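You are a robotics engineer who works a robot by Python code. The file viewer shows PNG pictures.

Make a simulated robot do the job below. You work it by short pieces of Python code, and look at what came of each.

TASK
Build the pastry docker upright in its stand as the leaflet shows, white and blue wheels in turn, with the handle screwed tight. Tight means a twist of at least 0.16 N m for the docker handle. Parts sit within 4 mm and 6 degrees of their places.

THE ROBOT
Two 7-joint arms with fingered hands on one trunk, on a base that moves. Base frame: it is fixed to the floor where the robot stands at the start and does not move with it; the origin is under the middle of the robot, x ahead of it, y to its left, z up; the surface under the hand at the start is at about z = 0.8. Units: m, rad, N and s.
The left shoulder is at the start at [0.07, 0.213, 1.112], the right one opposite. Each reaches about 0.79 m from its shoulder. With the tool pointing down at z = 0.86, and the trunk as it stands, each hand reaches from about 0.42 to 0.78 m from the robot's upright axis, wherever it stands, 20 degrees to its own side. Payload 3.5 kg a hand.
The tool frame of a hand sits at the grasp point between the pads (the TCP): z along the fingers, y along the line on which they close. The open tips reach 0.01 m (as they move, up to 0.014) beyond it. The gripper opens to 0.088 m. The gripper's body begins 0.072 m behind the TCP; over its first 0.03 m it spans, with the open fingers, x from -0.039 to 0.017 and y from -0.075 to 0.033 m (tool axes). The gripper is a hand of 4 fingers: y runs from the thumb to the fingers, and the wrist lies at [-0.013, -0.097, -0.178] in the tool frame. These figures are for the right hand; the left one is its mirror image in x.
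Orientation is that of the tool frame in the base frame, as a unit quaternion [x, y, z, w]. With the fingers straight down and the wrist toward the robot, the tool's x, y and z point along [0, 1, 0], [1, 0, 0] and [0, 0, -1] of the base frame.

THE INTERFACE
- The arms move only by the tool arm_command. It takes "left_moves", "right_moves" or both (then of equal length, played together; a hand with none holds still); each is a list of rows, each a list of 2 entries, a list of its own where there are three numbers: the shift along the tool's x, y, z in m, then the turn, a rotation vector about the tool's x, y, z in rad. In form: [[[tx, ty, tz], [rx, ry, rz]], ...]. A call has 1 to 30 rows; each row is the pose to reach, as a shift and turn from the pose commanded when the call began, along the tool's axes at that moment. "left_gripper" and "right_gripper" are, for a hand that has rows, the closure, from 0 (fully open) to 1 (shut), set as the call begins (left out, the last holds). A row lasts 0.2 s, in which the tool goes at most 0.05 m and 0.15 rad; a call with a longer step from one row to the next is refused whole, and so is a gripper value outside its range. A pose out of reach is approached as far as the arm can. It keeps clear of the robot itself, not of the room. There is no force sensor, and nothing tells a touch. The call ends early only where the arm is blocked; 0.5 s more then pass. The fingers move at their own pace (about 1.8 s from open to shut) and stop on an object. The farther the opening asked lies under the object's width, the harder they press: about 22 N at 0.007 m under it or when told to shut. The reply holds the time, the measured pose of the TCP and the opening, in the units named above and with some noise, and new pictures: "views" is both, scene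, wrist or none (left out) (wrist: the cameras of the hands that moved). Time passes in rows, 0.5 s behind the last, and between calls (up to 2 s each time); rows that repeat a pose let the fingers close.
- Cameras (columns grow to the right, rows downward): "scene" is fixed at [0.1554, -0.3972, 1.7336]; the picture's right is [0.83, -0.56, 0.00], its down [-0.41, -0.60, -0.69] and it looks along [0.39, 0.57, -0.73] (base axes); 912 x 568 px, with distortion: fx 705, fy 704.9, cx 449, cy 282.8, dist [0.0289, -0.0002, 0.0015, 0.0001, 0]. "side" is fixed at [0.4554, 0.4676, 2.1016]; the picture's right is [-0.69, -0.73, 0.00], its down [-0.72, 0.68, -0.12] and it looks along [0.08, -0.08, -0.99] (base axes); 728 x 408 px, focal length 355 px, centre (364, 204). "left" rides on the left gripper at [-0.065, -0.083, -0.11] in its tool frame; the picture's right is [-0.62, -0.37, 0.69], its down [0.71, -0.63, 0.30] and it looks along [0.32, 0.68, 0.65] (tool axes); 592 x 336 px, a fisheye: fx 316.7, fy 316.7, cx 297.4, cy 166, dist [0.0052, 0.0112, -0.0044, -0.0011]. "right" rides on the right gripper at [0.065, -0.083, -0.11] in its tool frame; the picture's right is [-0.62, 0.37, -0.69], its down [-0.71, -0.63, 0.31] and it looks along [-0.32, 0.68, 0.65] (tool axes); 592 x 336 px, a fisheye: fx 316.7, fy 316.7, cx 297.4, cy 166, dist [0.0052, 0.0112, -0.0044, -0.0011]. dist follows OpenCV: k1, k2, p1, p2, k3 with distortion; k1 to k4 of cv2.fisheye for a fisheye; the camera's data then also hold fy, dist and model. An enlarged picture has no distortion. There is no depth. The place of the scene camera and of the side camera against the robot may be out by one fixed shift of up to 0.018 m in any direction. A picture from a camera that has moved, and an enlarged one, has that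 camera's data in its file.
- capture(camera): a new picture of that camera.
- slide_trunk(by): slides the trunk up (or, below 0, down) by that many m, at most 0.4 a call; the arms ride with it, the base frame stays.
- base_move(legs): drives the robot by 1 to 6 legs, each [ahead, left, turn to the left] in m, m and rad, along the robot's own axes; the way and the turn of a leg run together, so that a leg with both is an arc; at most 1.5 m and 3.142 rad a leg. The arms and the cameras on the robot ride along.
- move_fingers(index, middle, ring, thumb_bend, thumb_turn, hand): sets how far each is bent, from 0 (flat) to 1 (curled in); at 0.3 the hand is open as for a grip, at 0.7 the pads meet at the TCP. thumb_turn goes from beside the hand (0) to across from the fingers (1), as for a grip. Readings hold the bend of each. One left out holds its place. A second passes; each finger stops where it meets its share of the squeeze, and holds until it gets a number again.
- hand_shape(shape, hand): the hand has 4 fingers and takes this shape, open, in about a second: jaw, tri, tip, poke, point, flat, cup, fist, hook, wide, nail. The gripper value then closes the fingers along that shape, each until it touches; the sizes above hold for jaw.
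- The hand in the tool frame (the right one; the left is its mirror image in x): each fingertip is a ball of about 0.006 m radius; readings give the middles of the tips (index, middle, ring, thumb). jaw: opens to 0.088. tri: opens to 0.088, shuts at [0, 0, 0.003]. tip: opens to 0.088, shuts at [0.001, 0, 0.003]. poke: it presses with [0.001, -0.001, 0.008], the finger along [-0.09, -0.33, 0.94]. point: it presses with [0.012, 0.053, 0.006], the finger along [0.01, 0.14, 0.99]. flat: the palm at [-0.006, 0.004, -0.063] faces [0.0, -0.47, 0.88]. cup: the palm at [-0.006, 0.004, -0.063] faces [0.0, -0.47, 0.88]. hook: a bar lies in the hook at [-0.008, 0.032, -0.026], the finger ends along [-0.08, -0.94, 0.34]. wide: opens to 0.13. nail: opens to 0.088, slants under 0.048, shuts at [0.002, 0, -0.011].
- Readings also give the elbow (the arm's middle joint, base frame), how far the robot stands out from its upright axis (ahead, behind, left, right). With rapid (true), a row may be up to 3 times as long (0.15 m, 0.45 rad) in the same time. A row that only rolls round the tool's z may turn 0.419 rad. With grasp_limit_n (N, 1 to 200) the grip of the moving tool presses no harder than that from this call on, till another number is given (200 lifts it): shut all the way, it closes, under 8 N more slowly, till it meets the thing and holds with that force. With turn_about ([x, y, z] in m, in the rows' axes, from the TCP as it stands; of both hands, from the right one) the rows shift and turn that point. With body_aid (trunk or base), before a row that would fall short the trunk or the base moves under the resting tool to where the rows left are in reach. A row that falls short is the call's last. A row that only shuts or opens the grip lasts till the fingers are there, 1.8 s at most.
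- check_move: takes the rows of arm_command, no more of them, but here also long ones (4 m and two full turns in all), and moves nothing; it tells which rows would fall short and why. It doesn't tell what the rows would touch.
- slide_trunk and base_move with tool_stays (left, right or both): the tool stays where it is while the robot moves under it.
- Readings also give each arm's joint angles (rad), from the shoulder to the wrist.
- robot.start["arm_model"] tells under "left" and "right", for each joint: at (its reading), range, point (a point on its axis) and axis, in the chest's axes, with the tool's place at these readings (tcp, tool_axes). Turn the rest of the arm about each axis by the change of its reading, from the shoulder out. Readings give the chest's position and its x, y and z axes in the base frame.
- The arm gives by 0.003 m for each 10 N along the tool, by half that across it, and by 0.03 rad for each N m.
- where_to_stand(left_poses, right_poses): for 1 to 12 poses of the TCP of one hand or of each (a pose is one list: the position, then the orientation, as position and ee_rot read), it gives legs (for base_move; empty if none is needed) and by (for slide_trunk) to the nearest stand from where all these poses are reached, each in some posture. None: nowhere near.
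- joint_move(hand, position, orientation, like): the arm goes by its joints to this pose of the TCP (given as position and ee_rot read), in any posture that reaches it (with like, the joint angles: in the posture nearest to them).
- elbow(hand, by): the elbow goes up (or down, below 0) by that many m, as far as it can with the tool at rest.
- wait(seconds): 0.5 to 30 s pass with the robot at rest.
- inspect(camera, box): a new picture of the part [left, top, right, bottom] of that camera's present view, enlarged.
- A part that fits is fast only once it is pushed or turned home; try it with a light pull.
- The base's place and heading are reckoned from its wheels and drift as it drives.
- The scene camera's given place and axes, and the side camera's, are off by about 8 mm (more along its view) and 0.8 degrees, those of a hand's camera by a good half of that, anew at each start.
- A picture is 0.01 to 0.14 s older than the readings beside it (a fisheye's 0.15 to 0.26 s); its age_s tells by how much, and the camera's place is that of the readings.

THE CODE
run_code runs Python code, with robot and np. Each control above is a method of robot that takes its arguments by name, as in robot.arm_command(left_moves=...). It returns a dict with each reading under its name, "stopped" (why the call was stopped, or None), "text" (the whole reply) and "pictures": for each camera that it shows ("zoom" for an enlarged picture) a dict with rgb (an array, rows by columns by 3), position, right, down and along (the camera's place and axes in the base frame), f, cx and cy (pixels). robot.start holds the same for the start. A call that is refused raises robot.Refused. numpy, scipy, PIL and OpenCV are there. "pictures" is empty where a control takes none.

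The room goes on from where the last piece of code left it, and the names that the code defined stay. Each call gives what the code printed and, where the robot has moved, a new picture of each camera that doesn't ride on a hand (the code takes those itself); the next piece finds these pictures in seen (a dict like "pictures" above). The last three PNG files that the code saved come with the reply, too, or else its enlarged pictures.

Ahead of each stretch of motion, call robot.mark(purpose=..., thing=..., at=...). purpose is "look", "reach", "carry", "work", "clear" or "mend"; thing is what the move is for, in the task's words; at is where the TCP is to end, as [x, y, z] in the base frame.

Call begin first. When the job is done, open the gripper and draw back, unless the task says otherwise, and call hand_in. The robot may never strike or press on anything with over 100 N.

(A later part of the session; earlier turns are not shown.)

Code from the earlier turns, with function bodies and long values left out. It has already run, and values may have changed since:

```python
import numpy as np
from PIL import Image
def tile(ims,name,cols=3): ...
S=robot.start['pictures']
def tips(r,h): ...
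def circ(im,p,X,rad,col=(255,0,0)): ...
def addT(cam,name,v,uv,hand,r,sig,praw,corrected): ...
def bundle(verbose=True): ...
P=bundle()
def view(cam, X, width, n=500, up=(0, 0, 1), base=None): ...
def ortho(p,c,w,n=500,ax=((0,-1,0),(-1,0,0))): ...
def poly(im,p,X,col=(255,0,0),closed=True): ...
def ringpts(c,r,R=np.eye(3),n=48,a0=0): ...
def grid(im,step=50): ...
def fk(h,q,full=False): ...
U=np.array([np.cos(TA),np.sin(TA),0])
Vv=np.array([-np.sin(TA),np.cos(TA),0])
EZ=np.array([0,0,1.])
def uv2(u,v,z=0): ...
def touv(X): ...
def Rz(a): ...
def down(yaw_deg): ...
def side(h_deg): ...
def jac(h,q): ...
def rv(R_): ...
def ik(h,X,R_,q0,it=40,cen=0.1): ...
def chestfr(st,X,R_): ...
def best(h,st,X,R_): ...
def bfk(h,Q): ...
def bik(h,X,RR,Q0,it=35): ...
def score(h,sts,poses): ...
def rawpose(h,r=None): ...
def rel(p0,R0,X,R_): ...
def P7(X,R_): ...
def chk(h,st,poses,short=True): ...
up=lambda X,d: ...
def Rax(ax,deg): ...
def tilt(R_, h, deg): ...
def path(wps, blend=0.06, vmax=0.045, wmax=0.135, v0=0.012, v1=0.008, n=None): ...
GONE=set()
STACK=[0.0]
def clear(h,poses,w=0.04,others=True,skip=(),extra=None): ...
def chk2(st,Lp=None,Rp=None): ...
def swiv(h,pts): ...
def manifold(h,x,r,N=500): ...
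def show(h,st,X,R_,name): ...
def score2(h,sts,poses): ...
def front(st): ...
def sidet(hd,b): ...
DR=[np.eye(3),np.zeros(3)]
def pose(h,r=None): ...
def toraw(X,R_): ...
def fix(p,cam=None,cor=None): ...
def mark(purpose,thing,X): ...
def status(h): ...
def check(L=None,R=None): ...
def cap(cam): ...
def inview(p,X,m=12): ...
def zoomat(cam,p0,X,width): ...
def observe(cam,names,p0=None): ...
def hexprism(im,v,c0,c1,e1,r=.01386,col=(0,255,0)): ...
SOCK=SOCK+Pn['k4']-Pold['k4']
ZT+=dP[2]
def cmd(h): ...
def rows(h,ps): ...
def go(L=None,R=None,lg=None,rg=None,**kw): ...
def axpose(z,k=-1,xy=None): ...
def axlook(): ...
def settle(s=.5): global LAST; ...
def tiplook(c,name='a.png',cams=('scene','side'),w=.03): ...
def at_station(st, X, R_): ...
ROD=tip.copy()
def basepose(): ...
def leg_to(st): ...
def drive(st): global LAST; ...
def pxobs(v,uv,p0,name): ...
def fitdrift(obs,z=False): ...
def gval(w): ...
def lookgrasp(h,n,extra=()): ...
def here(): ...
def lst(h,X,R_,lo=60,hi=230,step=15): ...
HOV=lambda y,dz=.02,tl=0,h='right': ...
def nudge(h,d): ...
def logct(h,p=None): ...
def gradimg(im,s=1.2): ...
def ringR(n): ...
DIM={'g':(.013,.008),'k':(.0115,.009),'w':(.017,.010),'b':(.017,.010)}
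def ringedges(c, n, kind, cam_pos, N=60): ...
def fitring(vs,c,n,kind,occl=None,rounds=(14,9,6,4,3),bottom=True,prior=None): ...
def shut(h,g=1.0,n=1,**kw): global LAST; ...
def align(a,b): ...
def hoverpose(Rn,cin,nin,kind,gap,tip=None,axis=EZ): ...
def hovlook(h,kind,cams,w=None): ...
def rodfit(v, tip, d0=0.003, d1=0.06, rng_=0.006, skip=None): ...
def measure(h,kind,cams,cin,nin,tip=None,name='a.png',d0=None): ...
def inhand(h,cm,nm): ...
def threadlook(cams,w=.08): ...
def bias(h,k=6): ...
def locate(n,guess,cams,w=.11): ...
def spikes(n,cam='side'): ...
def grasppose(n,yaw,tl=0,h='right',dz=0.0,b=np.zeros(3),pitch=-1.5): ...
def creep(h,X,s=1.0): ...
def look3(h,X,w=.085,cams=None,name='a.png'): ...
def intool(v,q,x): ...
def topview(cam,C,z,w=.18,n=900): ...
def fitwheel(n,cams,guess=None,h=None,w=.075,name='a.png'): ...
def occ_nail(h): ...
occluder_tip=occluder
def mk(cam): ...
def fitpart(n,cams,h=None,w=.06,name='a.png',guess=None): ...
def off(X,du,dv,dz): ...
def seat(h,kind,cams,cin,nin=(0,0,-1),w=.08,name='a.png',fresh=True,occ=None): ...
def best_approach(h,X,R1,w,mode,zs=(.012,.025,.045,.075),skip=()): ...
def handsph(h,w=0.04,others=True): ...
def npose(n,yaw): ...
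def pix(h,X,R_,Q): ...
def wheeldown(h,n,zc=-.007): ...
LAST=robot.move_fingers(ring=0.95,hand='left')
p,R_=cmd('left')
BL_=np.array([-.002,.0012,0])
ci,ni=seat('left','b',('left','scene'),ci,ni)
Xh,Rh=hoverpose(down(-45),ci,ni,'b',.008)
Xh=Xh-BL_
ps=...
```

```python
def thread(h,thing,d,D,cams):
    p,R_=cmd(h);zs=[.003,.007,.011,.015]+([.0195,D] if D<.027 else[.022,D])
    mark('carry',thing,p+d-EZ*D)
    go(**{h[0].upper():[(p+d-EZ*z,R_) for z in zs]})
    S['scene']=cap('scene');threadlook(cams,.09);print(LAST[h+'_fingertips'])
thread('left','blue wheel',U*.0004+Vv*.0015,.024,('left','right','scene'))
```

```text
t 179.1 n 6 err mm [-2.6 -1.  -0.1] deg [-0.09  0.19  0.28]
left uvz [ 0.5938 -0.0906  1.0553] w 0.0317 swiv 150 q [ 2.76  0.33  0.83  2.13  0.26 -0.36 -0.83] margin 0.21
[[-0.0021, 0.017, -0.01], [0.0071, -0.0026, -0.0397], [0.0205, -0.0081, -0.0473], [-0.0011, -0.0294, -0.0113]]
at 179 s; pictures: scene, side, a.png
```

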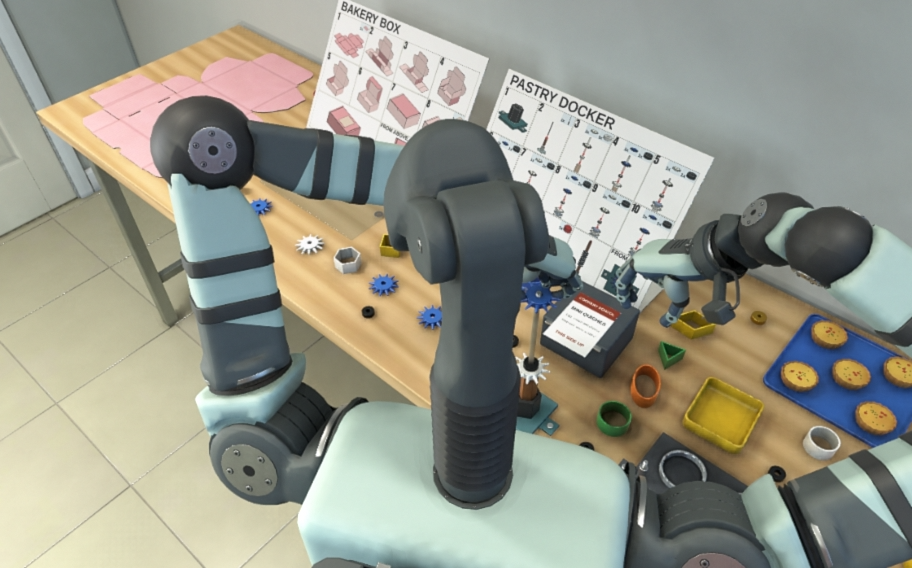

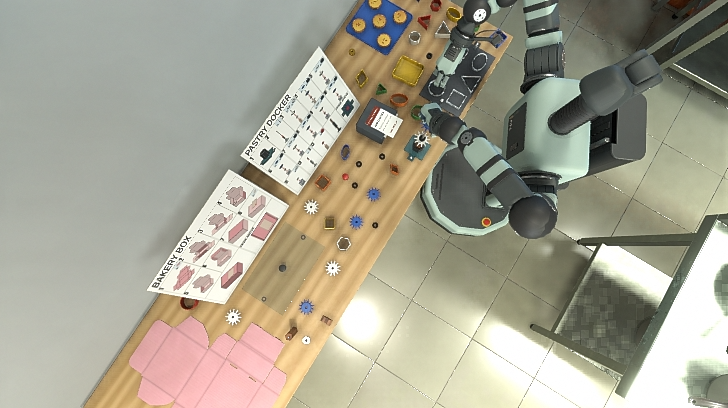

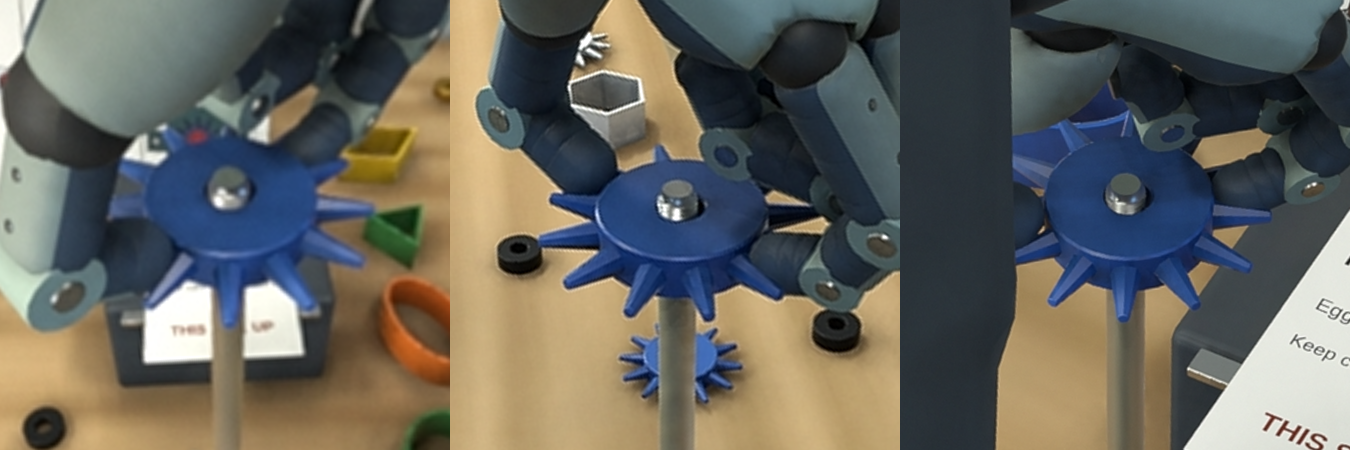

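```python
mark('clear','blue wheel',cmd('left')[0])
LAST=robot.hand_shape(shape='nail',hand='left');print(LAST['left_fingertips'],LAST['time_s'])
STACK[0]=.037
S['scene']=cap('scene');S['side']=cap('side')
def stacklook(cams=('scene',),z=None,w=.12):
    tile([Image.fromarray(view(c,np.r_[SOCK[:2],z or .897+STACK[0]-.01],w,500)['rgb']) for c in cams],'b.png',3)
stacklook(('scene','right'))
occluder=occluder_tip
c=fitpart('k6',('scene','side'))
```

```text
[[-0.0013, 0.0215, -0.0087], [0.0071, -0.0026, -0.0397], [0.0205, -0.0081, -0.0473], [-0.0007, -0.0325, -0.0101]] 180.0
k6 [ 0.739  -0.4271  0.8082] was [ 0.7392 -0.4272  0.8037] q 0.84
at 181 s; pictures: scene, side, b.png, a.png
```

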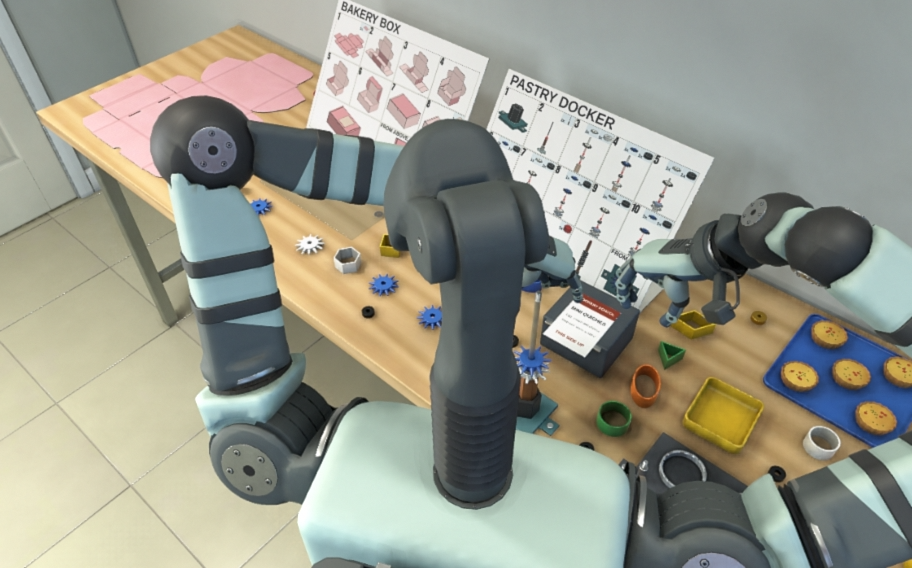

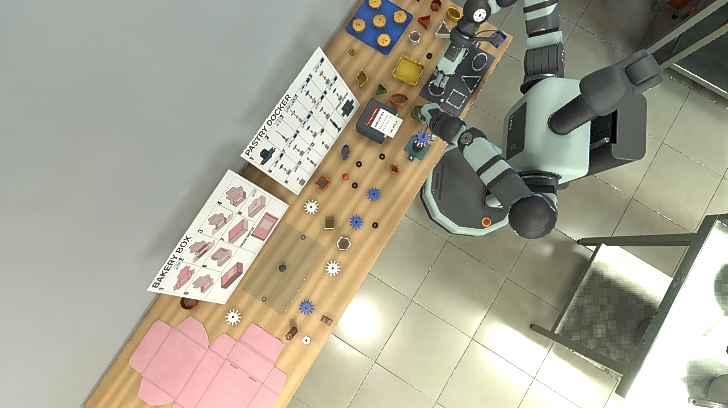

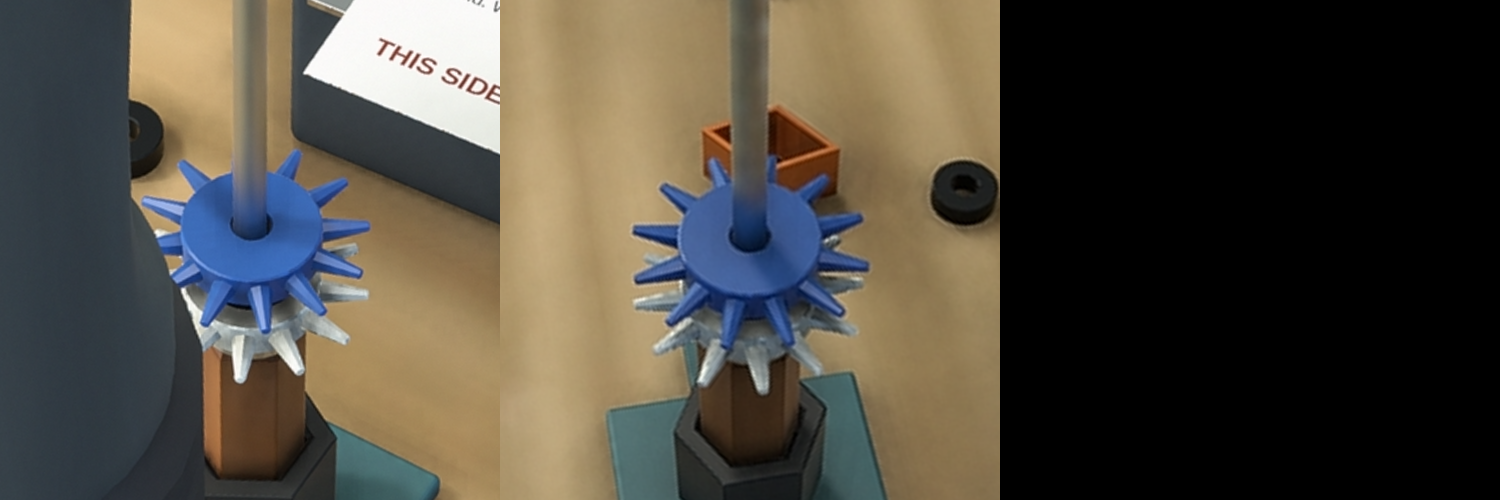

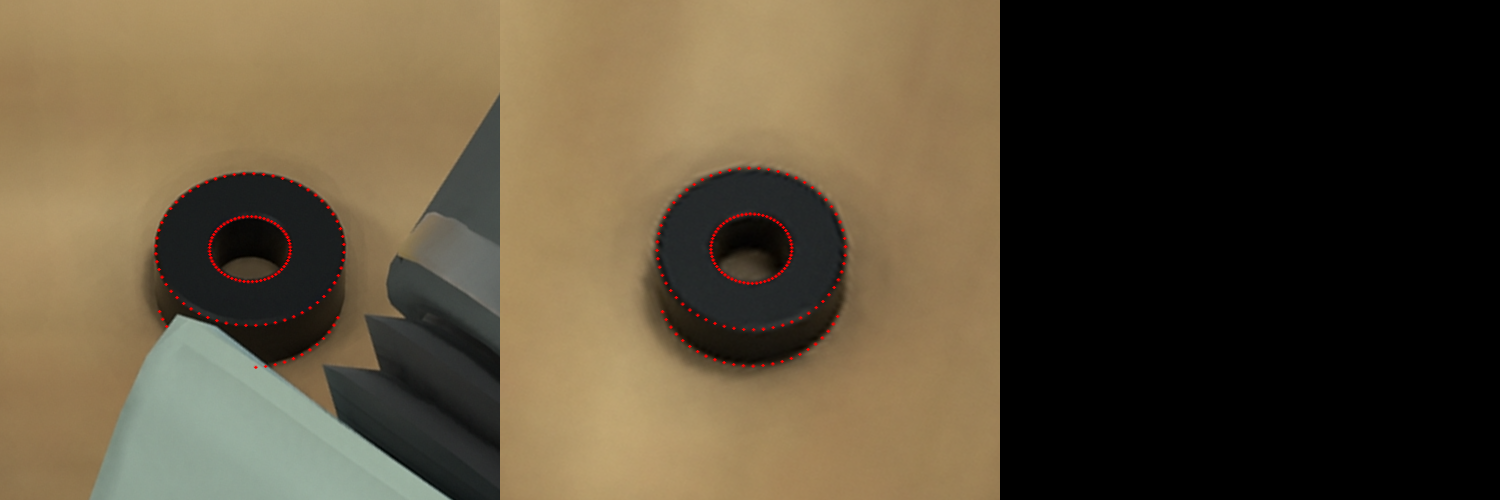

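```python
P['k6']=np.r_[c[:2],P['k6'][2]]
pL,RL=cmd('left');p,R_=cmd('right');b=np.array([-.0016,.001,0])
X,R1=grasppose('k6',50,2.5,dz=.0003,pitch=-.7)
psR=path([(p,R_),(X+EZ*.10,R1,.07),(X+EZ*.02-b,R1)],v0=.015,v1=.008)
Xp=np.r_[uv2(.565,.075)[:2],1.11]
psL=path([(pL,RL),(pL+EZ*.05,RL,.016),(Xp,down(-60))],v0=.012,v1=.01,n=len(psR))
print(len(psR),check(L=psL,R=psR),clear('right',psR,.036,'tri',skip=('k6',))[:2],clear('left',psL,.06,'nail')[:2],pix('left',Xp,down(-60),ROD))
mark('reach','black spacer',X)
go(L=psL,R=psR,lg=gval(.047));settle(.5)
c2=fitpart('k6',('right',),'right')
p2,R2=pose('right');print('part in tool',(R2.T@(P['k6']-p2)*1e3).round(1),LAST['right_fingertips'])
```

```text
12 OK [(17.8, 'tray', 11, 2), (18.5, 'table', 11, 10)] [(19.4, 'rod', 0, 27), (135.7, 'stack', 0, 0)] (312, 47, -59, 0.28)
t 184.2 n 12 err mm [-3.5 -1.4 -0.4] deg [ 0.26 -0.02 -0.08]
left uvz [0.5612 0.0745 1.1096] w 0.0475 swiv 132 q [ 2.8   0.67  0.55  1.82  0.31 -1.02 -1.46] margin 0.16
t 184.2 n 12 err mm [-2.1  1.9 -0.2] deg [-0.06 -0.15  0.28]
right uvz [ 0.7386 -0.4261  0.8269] w 0.0359 swiv 91 q [ 2.26  1.87  0.84  2.18  0.95  0.16 -1.75] margin 0.33
k6 [ 0.7409 -0.4275  0.8061] was [ 0.739  -0.4271  0.8037] q 1.39
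part in tool [ 0.1 -0.9 23.3] [[0.0075, 0.0237, 0.0046], [-0.0066, 0.0237, 0.0026], [-0.021, -0.0066, -0.047], [0.0006, -0.0249, 0.0025]]
at 185 s; pictures: scene, side, a.png
```

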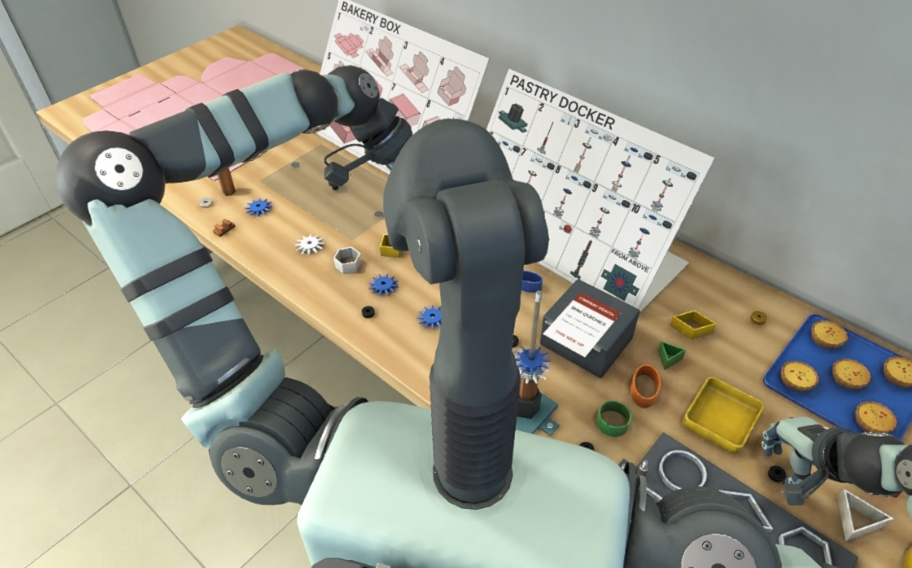

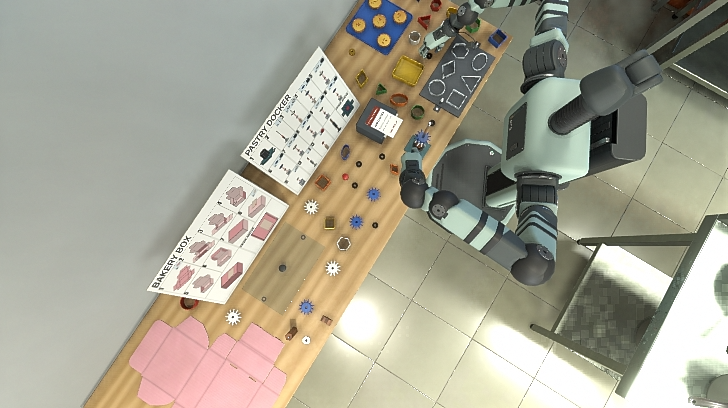

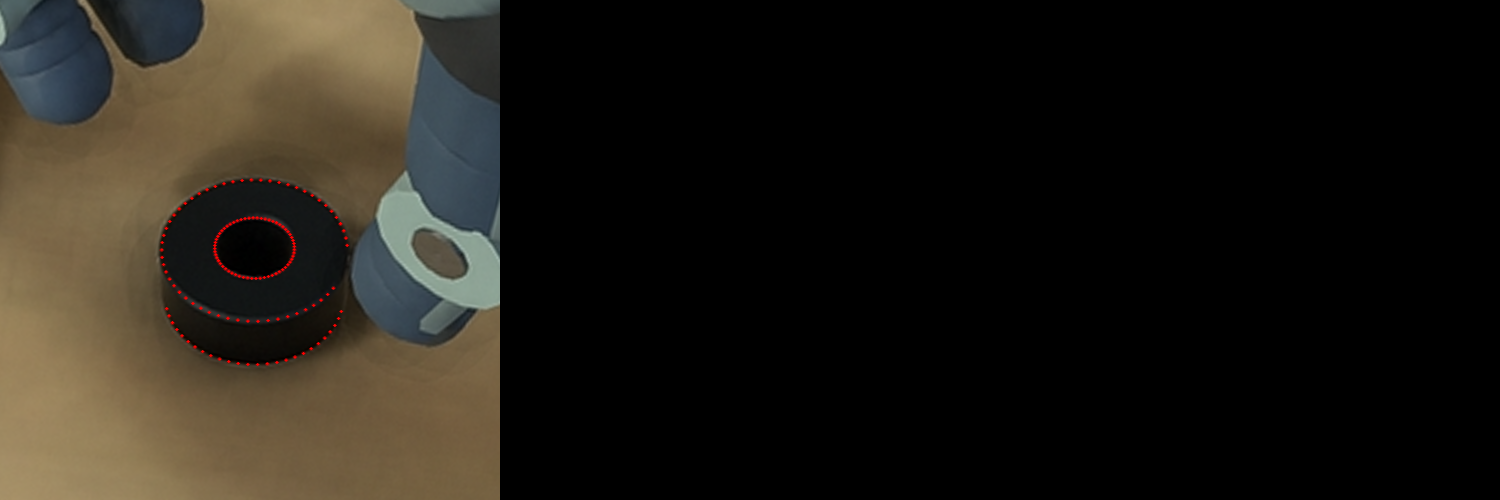

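```python
def ringpick(h,n,thing,zc=.0075,dy=.0015,lift=((0,0,5),(0,0,14),(0,0,24)),cams=None):
    p,R_=cmd(h);p2,R2=pose(h);X1=np.r_[(p+P[n]-p2+R_[:,1]*dy)[:2],ZT+zc];k=h[0].upper()
    mark('reach',thing,X1)
    hh=p[2]-X1[2]
    go(**{k:[(X1+EZ*hh*.55,R_),(X1+EZ*.003,R_),(X1,R_)]})
    p2,R2=pose(h);T=(DR[0]@tips(LAST,h)[[0,1,3]].T).T+DR[1];print('tip heights',((T[:,2]-ZT)*1e3).round(1),'part in tool',(R2.T@(P[n]-p2)*1e3).round(1))
    shut(h,1.0,3,grasp_limit_n=5);tp=np.array(LAST[h+'_fingertips']);s=(tp[0,1]+tp[1,1])/2-tp[3,1];print(tp.round(4).tolist(),'span %.1f'%(s*1e3))
    ro=DIM[n[0]][0]
    if not(2*ro+.0025<s<2*ro+.0115 and abs(tp[0,1]-tp[1,1])<.004):
        look3(h,P[n]+EZ*.005,.08,cams=(h,'scene','side'));print('NOT LIFTED');return None
    mark('carry',thing,off(X1,*lift[-1]))
    go(**{k:[(off(X1,*l),R_) for l in lift]})
    tp=np.array(LAST[h+'_fingertips']);print(tp.round(4).tolist());n0=R_.T@EZ
    GONE.add(n) if isinstance(GONE,set) else GONE.append(n)
    return seat(h,n[0],cams or(h,),(tp[0]+tp[1])/4+tp[3]/2+n0*.002,n0,w=.06)
r=ringpick('right','k6','black spacer',cams=('right','scene'))
```

```text
t 185.7 n 3 err mm [-0.5  1.6  1.8] deg [ 0.03 -0.29  0.28]
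right uvz [ 0.7415 -0.4268  0.8086] w 0.0365 swiv 93 q [ 2.25  1.85  0.76  2.15  0.86  0.18 -1.8 ] margin 0.36
tip heights [6.1 7.3 6.4] part in tool [ 1.8 -1.9  4.8]
t 186.8 w 0.012 [[0.0078, 0.012, 0.0051], [0.0, -0.0183, 0.003]] None z 0.0105
[[0.0078, 0.012, 0.0051], [-0.0071, 0.01, 0.0037], [-0.021, -0.0066, -0.047], [0.0, -0.0183, 0.003]] span 29.3
t 187.9 n 3 err mm [-1.5 -0.3  1. ] deg [ 0.05 -0.17  0.28]
right uvz [ 0.74   -0.4283  0.8318] w 0.0114 swiv 91 q [ 2.26  1.86  0.86  2.18  0.97  0.15 -1.74] margin 0.33
[[0.0084, 0.0112, 0.0038], [-0.0076, 0.008, 0.0042], [-0.0205, -0.006, -0.0518], [-0.0008, -0.0173, 0.0024]]
in tool [ 2.6 -8.  -7.3] [-0.125  0.167 -0.978] q 1.25 tips [[0.0084, 0.0112, 0.0038], [-0.0008, -0.0173, 0.0024]] 0.0114 t 187.9
at 188 s; pictures: scene, side, a.png
```

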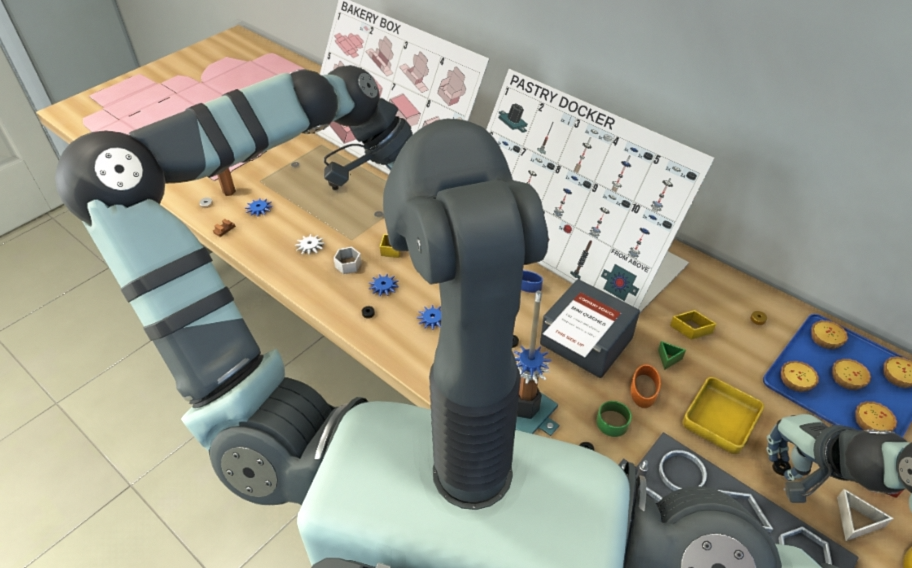

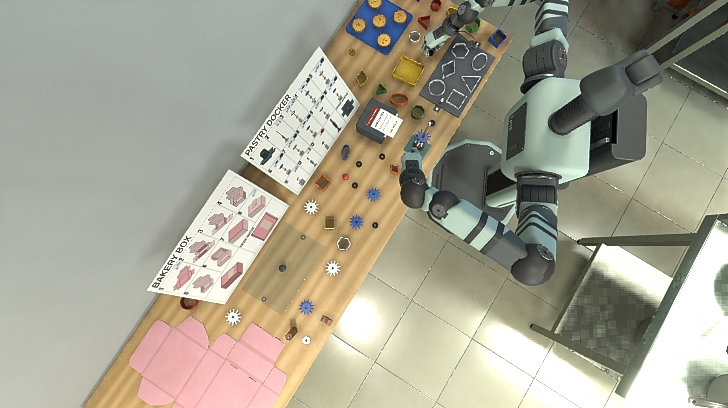

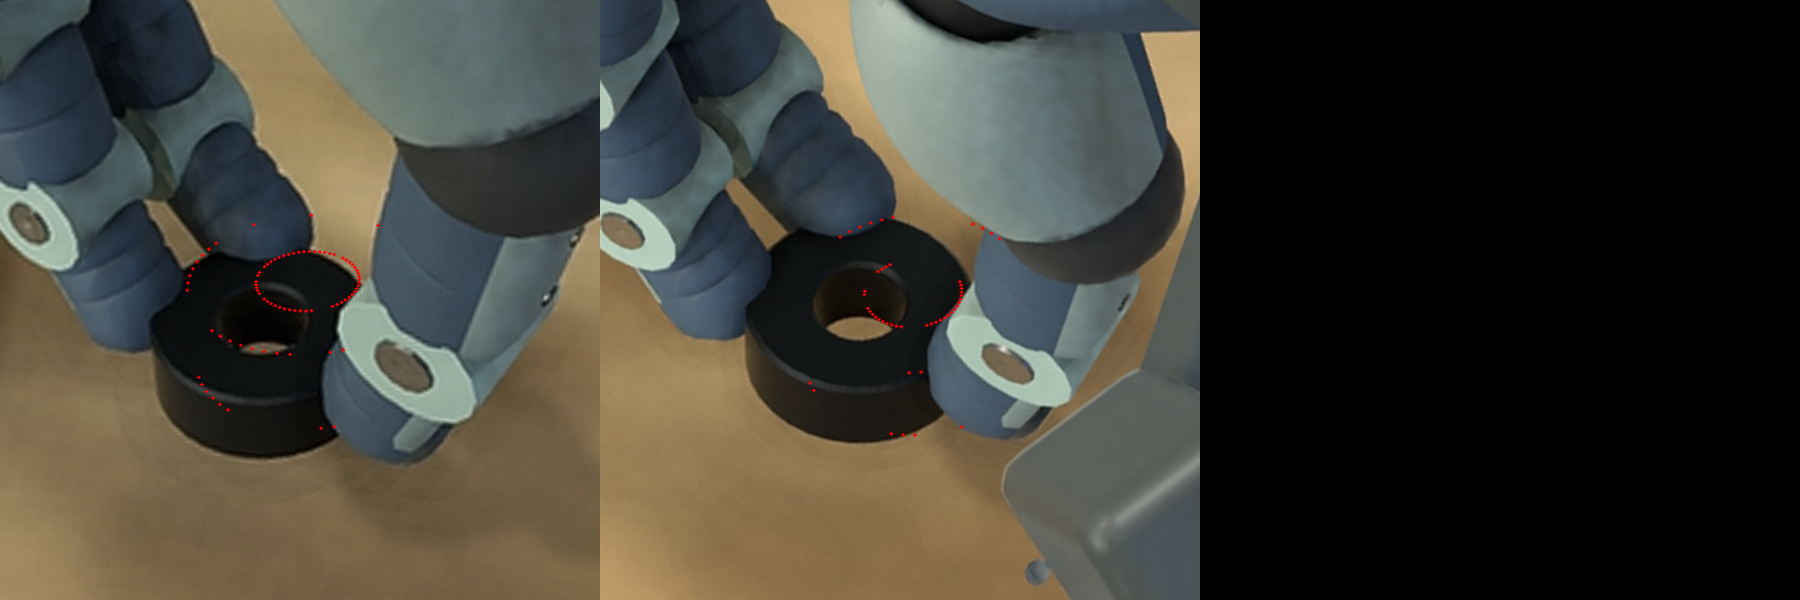

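```python
r=seat('right','k',('right','scene'),(.0035,-.003,.0015),(0,0,-1),w=.06)
```

```text
in tool [-2.6  3.6 11.1] [-0.074  0.094 -0.993] q 1.19 tips [[0.0084, 0.0112, 0.0038], [-0.0008, -0.0173, 0.0024]] 0.0114 t 187.9
at 188 s; pictures: a.png
```

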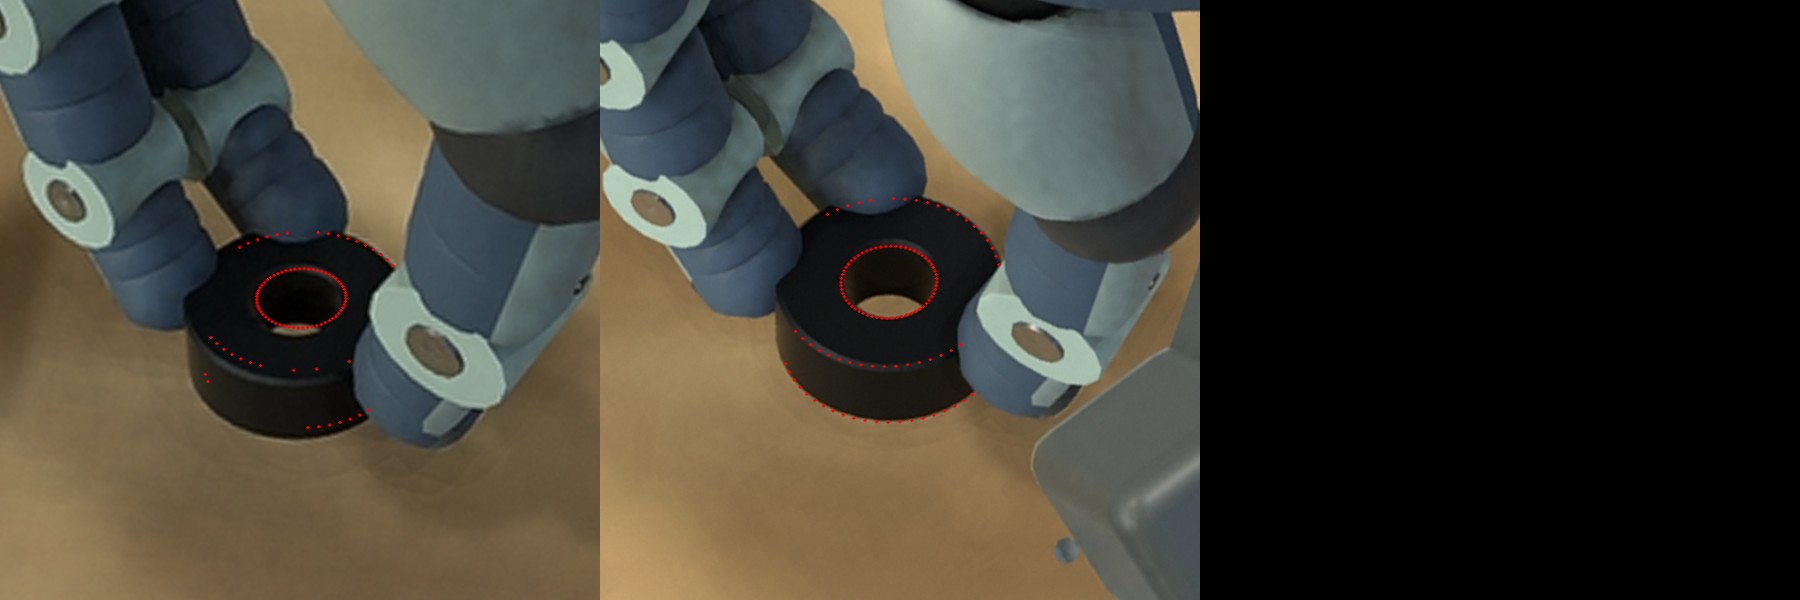

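```python
def seat1(h,kind,cin,nin=(0,0,-1),w=.06,z=None):
    p,R_=pose(h);c=p+R_@np.array(cin);n=R_@np.array(nin,float);v=view(h,c,w,600)
    occ=occ_nail if LAST[h+'_fingertips'][3][2]<-.004 else occluder_tip
    c1,n1,ims,q=fitring([v],c,n,kind,occ(h),rounds=(30,22,14,8,5,3),bottom=kind in'gk',prior=lambda a,b:np.r_[(a-c)@R_[:,2]/.00003,(b-n)/.02])
    ci,ni=R_.T@(c1-p),R_.T@n1;print('in tool',(ci*1e3).round(1),ni.round(3),'q %.2f'%q,'tips',np.array(LAST[h+'_fingertips'])[[0,1,3]].round(4).tolist(),LAST[h+'_gripper_width'],'t',LAST['time_s'])
    return ci,ni,Image.fromarray(ims[0])
c1,n1,i1=seat1('right','k',(.0035,-.003,.0018))
LAST=robot.move_fingers(ring=0.95,hand='right')
ci,ni,i2=seat1('right','k',(.0035,-.003,.0018))
tile([i1,i2],'a.png',2)
```

```text
in tool [ 3.3 -2.3  1.8] [-0.09   0.203 -0.975] q 0.88 tips [[0.0084, 0.0112, 0.0038], [-0.0076, 0.008, 0.0042], [-0.0008, -0.0173, 0.0024]] 0.0114 t 187.9
in tool [ 3.3 -1.8  1.8] [-0.104  0.196 -0.975] q 0.88 tips [[0.007, 0.0126, 0.0035], [-0.0066, 0.0098, 0.0041], [-0.0008, -0.0168, 0.0016]] 0.0149 t 188.8
at 189 s; pictures: scene, side, a.png
```

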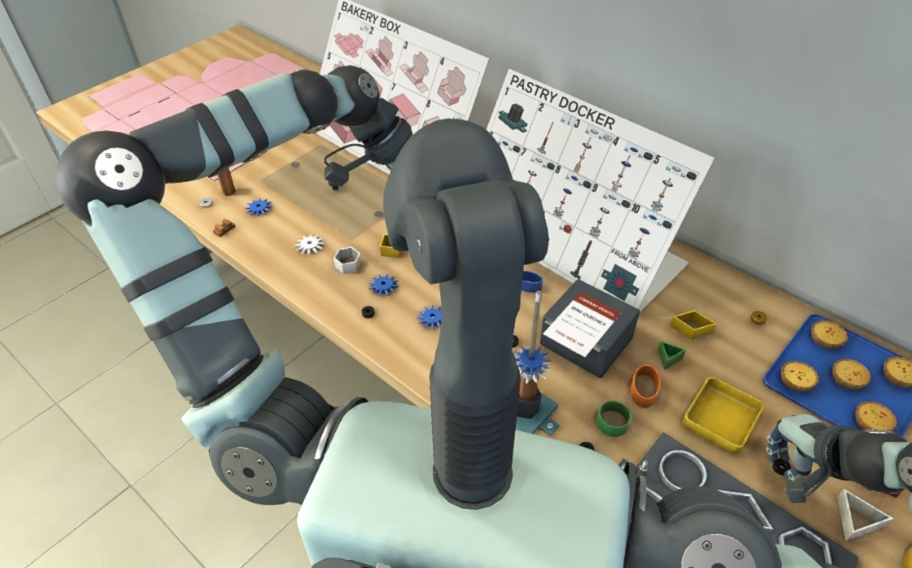

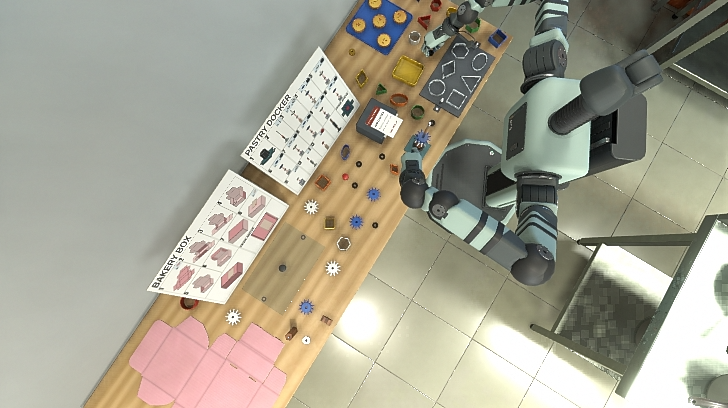

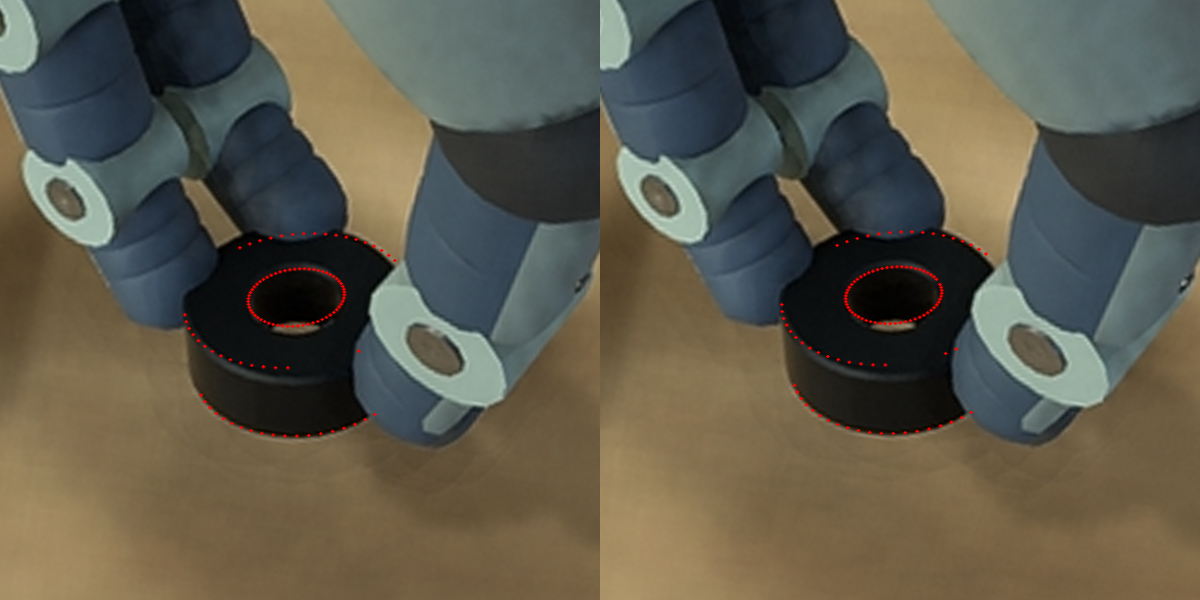

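```python
p,R_=cmd('right');b=np.array([-.002,.0005,.0005])
ci=np.array([.0030,-.0022,.0018]);ni=np.array([-.04,.03,-1.]);ni/=np.linalg.norm(ni)
Xh,Rh=hoverpose(down(70),ci,ni,'k',.008);Xh=Xh-b
ps=path([(p,R_),(p+EZ*.06,R_,.04),(np.r_[uv2(.635,-.18)[:2],Xh[2]+.014],Rh,.07),(Xh+EZ*.006,Rh,.01),(Xh,Rh)],vmax=.045,v0=.012,v1=.006)
print(len(ps),check(R=ps)[:300],clear('right',ps,.02,'tri'))
mark('carry','black spacer',Xh)
go(R=ps);settle(.5)
S['scene']=cap('scene');S['side']=cap('side')
occluder=occluder_tip
cm,nm=measure('right','k',('right','left'),ci,ni)
print(LAST['right_fingertips'])
```

```text
15 OK [(13.3, 'rod', 14, 10), (33.1, 'tray', 0, 0), (39.5, 'table', 0, 10), (43.4, 'board', 0, 10)]
t 192.3 n 15 err mm [-4.9  0.7 -0.1] deg [-0.24 -0.03 -0.03]
right uvz [ 0.5895 -0.0863  1.0901] w 0.0148 swiv 127 q [ 2.48  0.51  1.43  2.16  0.98 -0.22 -0.48] margin 0.35
right rod off 0.4 slope 0.000 sc 20 ring-rod lateral -2.4 tilt [ 4.2 -0.1] q 0.58
left rod off -0.9 slope 0.000 sc 25 ring-rod lateral -0.6 tilt [ 1.5 -1.4] q 0.52
offset uv mm [-0.7  2.3] gap [ 7.5 10.8] by arm [-1.6  1.   7.7]
[[0.007, 0.0126, 0.0035], [-0.0065, 0.0077, 0.0039], [-0.0205, -0.0074, -0.0513], [-0.0008, -0.0168, 0.0016]]
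at 193 s; pictures: scene, side, a.png
```

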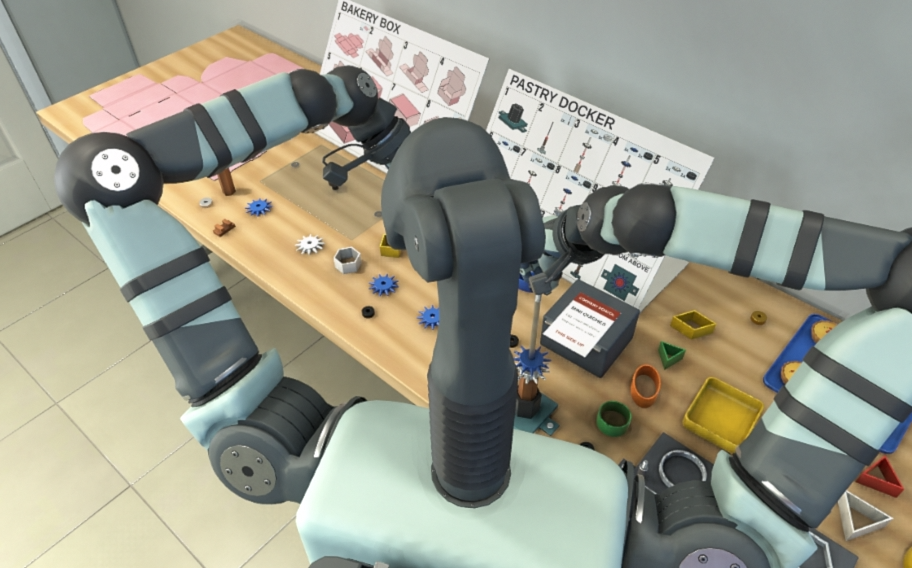

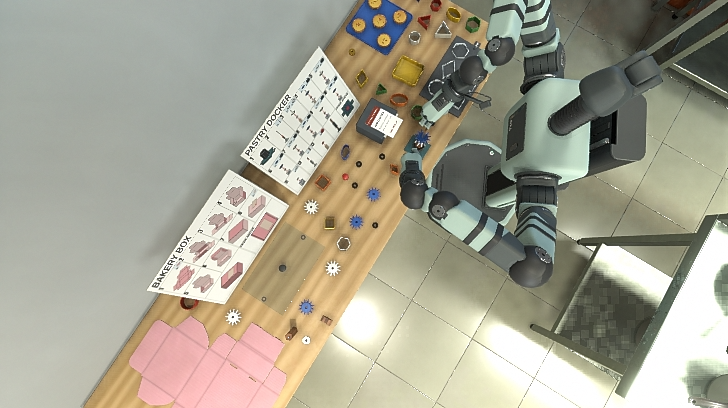

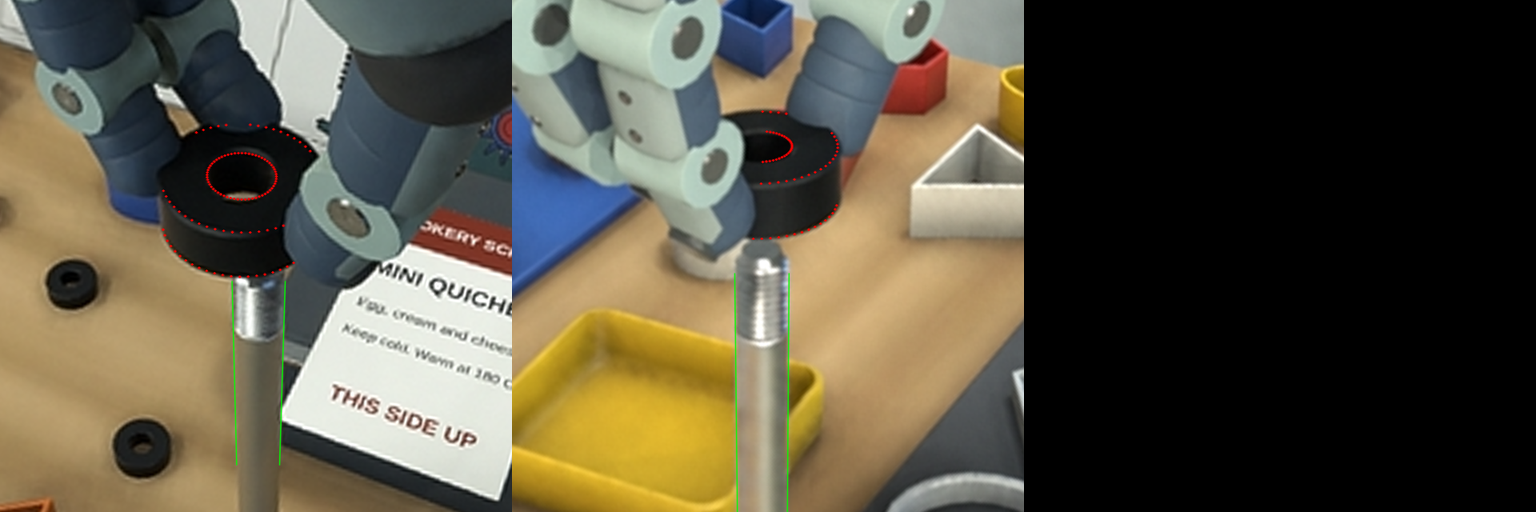

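```python
p,R_=cmd('right');d=U*.0010-Vv*.0018
go(R=[(p+d-EZ*.005,R_)]*1+[(p+d-EZ*.005,R_)])
cm,nm=measure('right','k',('right','left'),ci,ni)
```

```text
t 193.9 n 2 err mm [-2.4 -1.4 -0.3] deg [-0.12 -0.03 -0.02]
right uvz [ 0.5924 -0.0907  1.0849] w 0.0148 swiv 127 q [ 2.47  0.52  1.42  2.18  0.98 -0.21 -0.48] margin 0.33
right rod off 1.4 slope 0.000 sc 21 ring-rod lateral -0.0 tilt [3.6 0.8] q 0.66
left rod off -0.8 slope 0.000 sc 25 ring-rod lateral 4.7 tilt [16.4  5.4] q 0.92
offset uv mm [-4.1 -2.2] gap [7.8 6.5] by arm [ 0.2 -3.5  2.2]
at 194 s; pictures: scene, side, a.png
```

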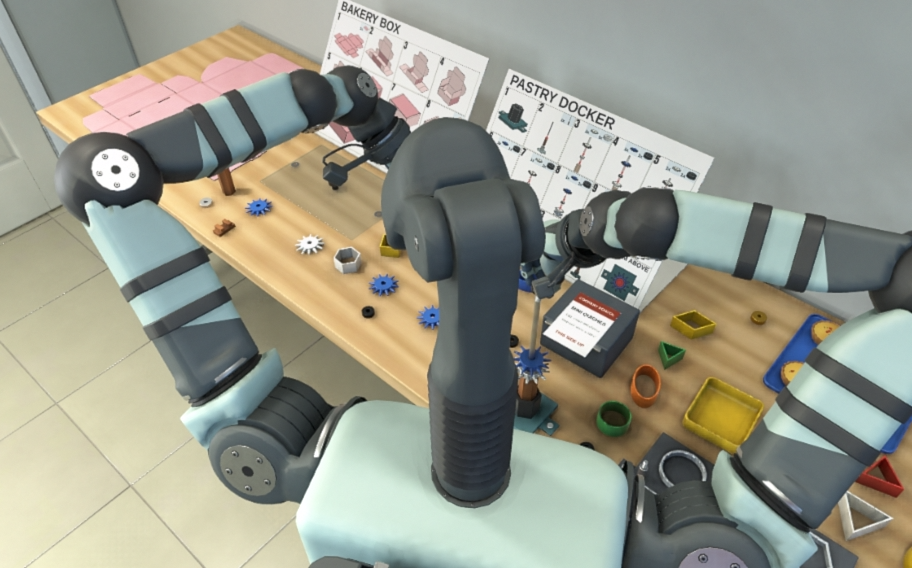

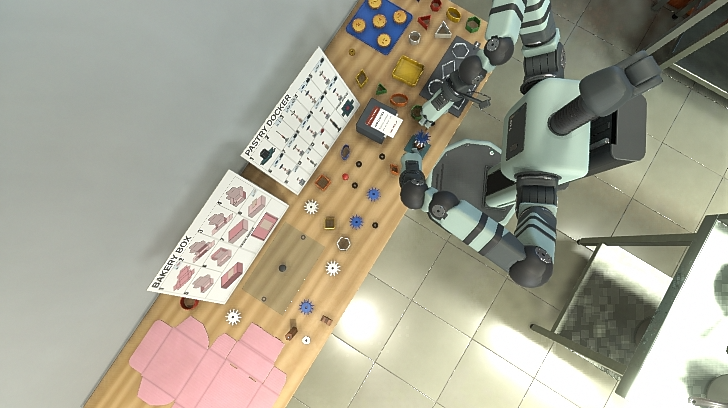

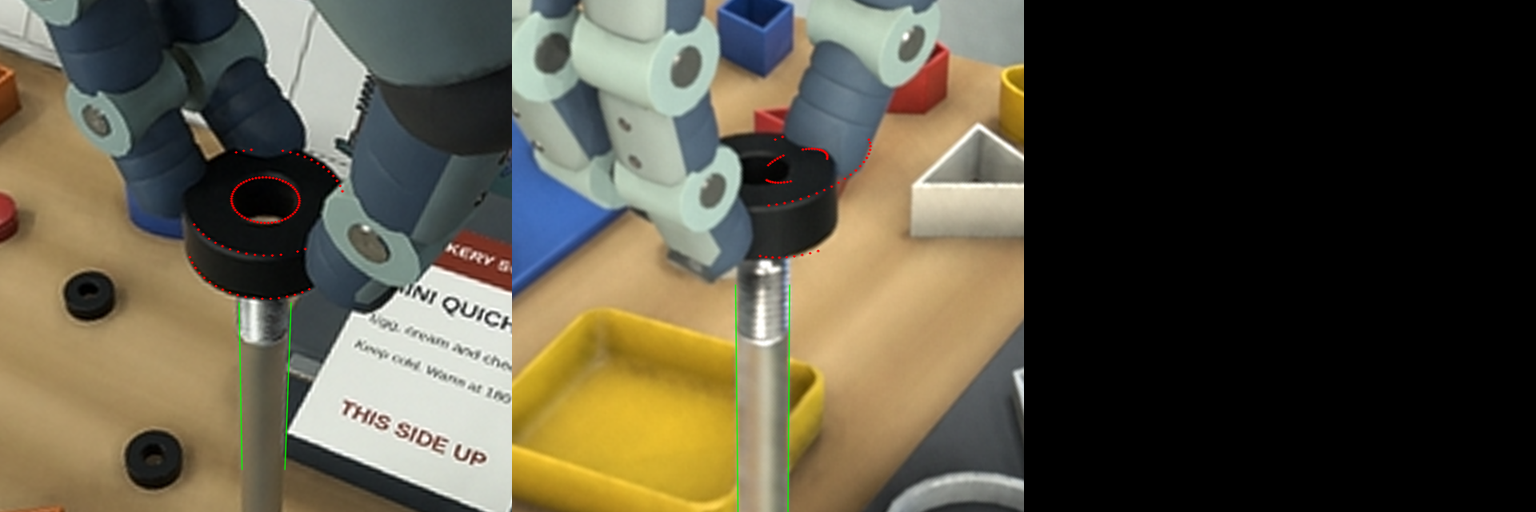

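```python
p,R_=cmd('right');d=-U*.0005-Vv*.0003
mark('carry','black spacer',p+d-EZ*.025)
go(R=[(p+d-EZ*z,R_) for z in(.003,.007,.012,.018,.025)])
threadlook(('right','left'),.08)
```

```text
t 195.3 n 5 err mm [-3.6  0.8 -0.3] deg [-0.24 -0.03 -0.03]
right uvz [ 0.5913 -0.0886  1.0599] w 0.0149 swiv 127 q [ 2.43  0.52  1.39  2.23  0.95 -0.13 -0.47] margin 0.28
at 195 s; pictures: scene, side, a.png
```

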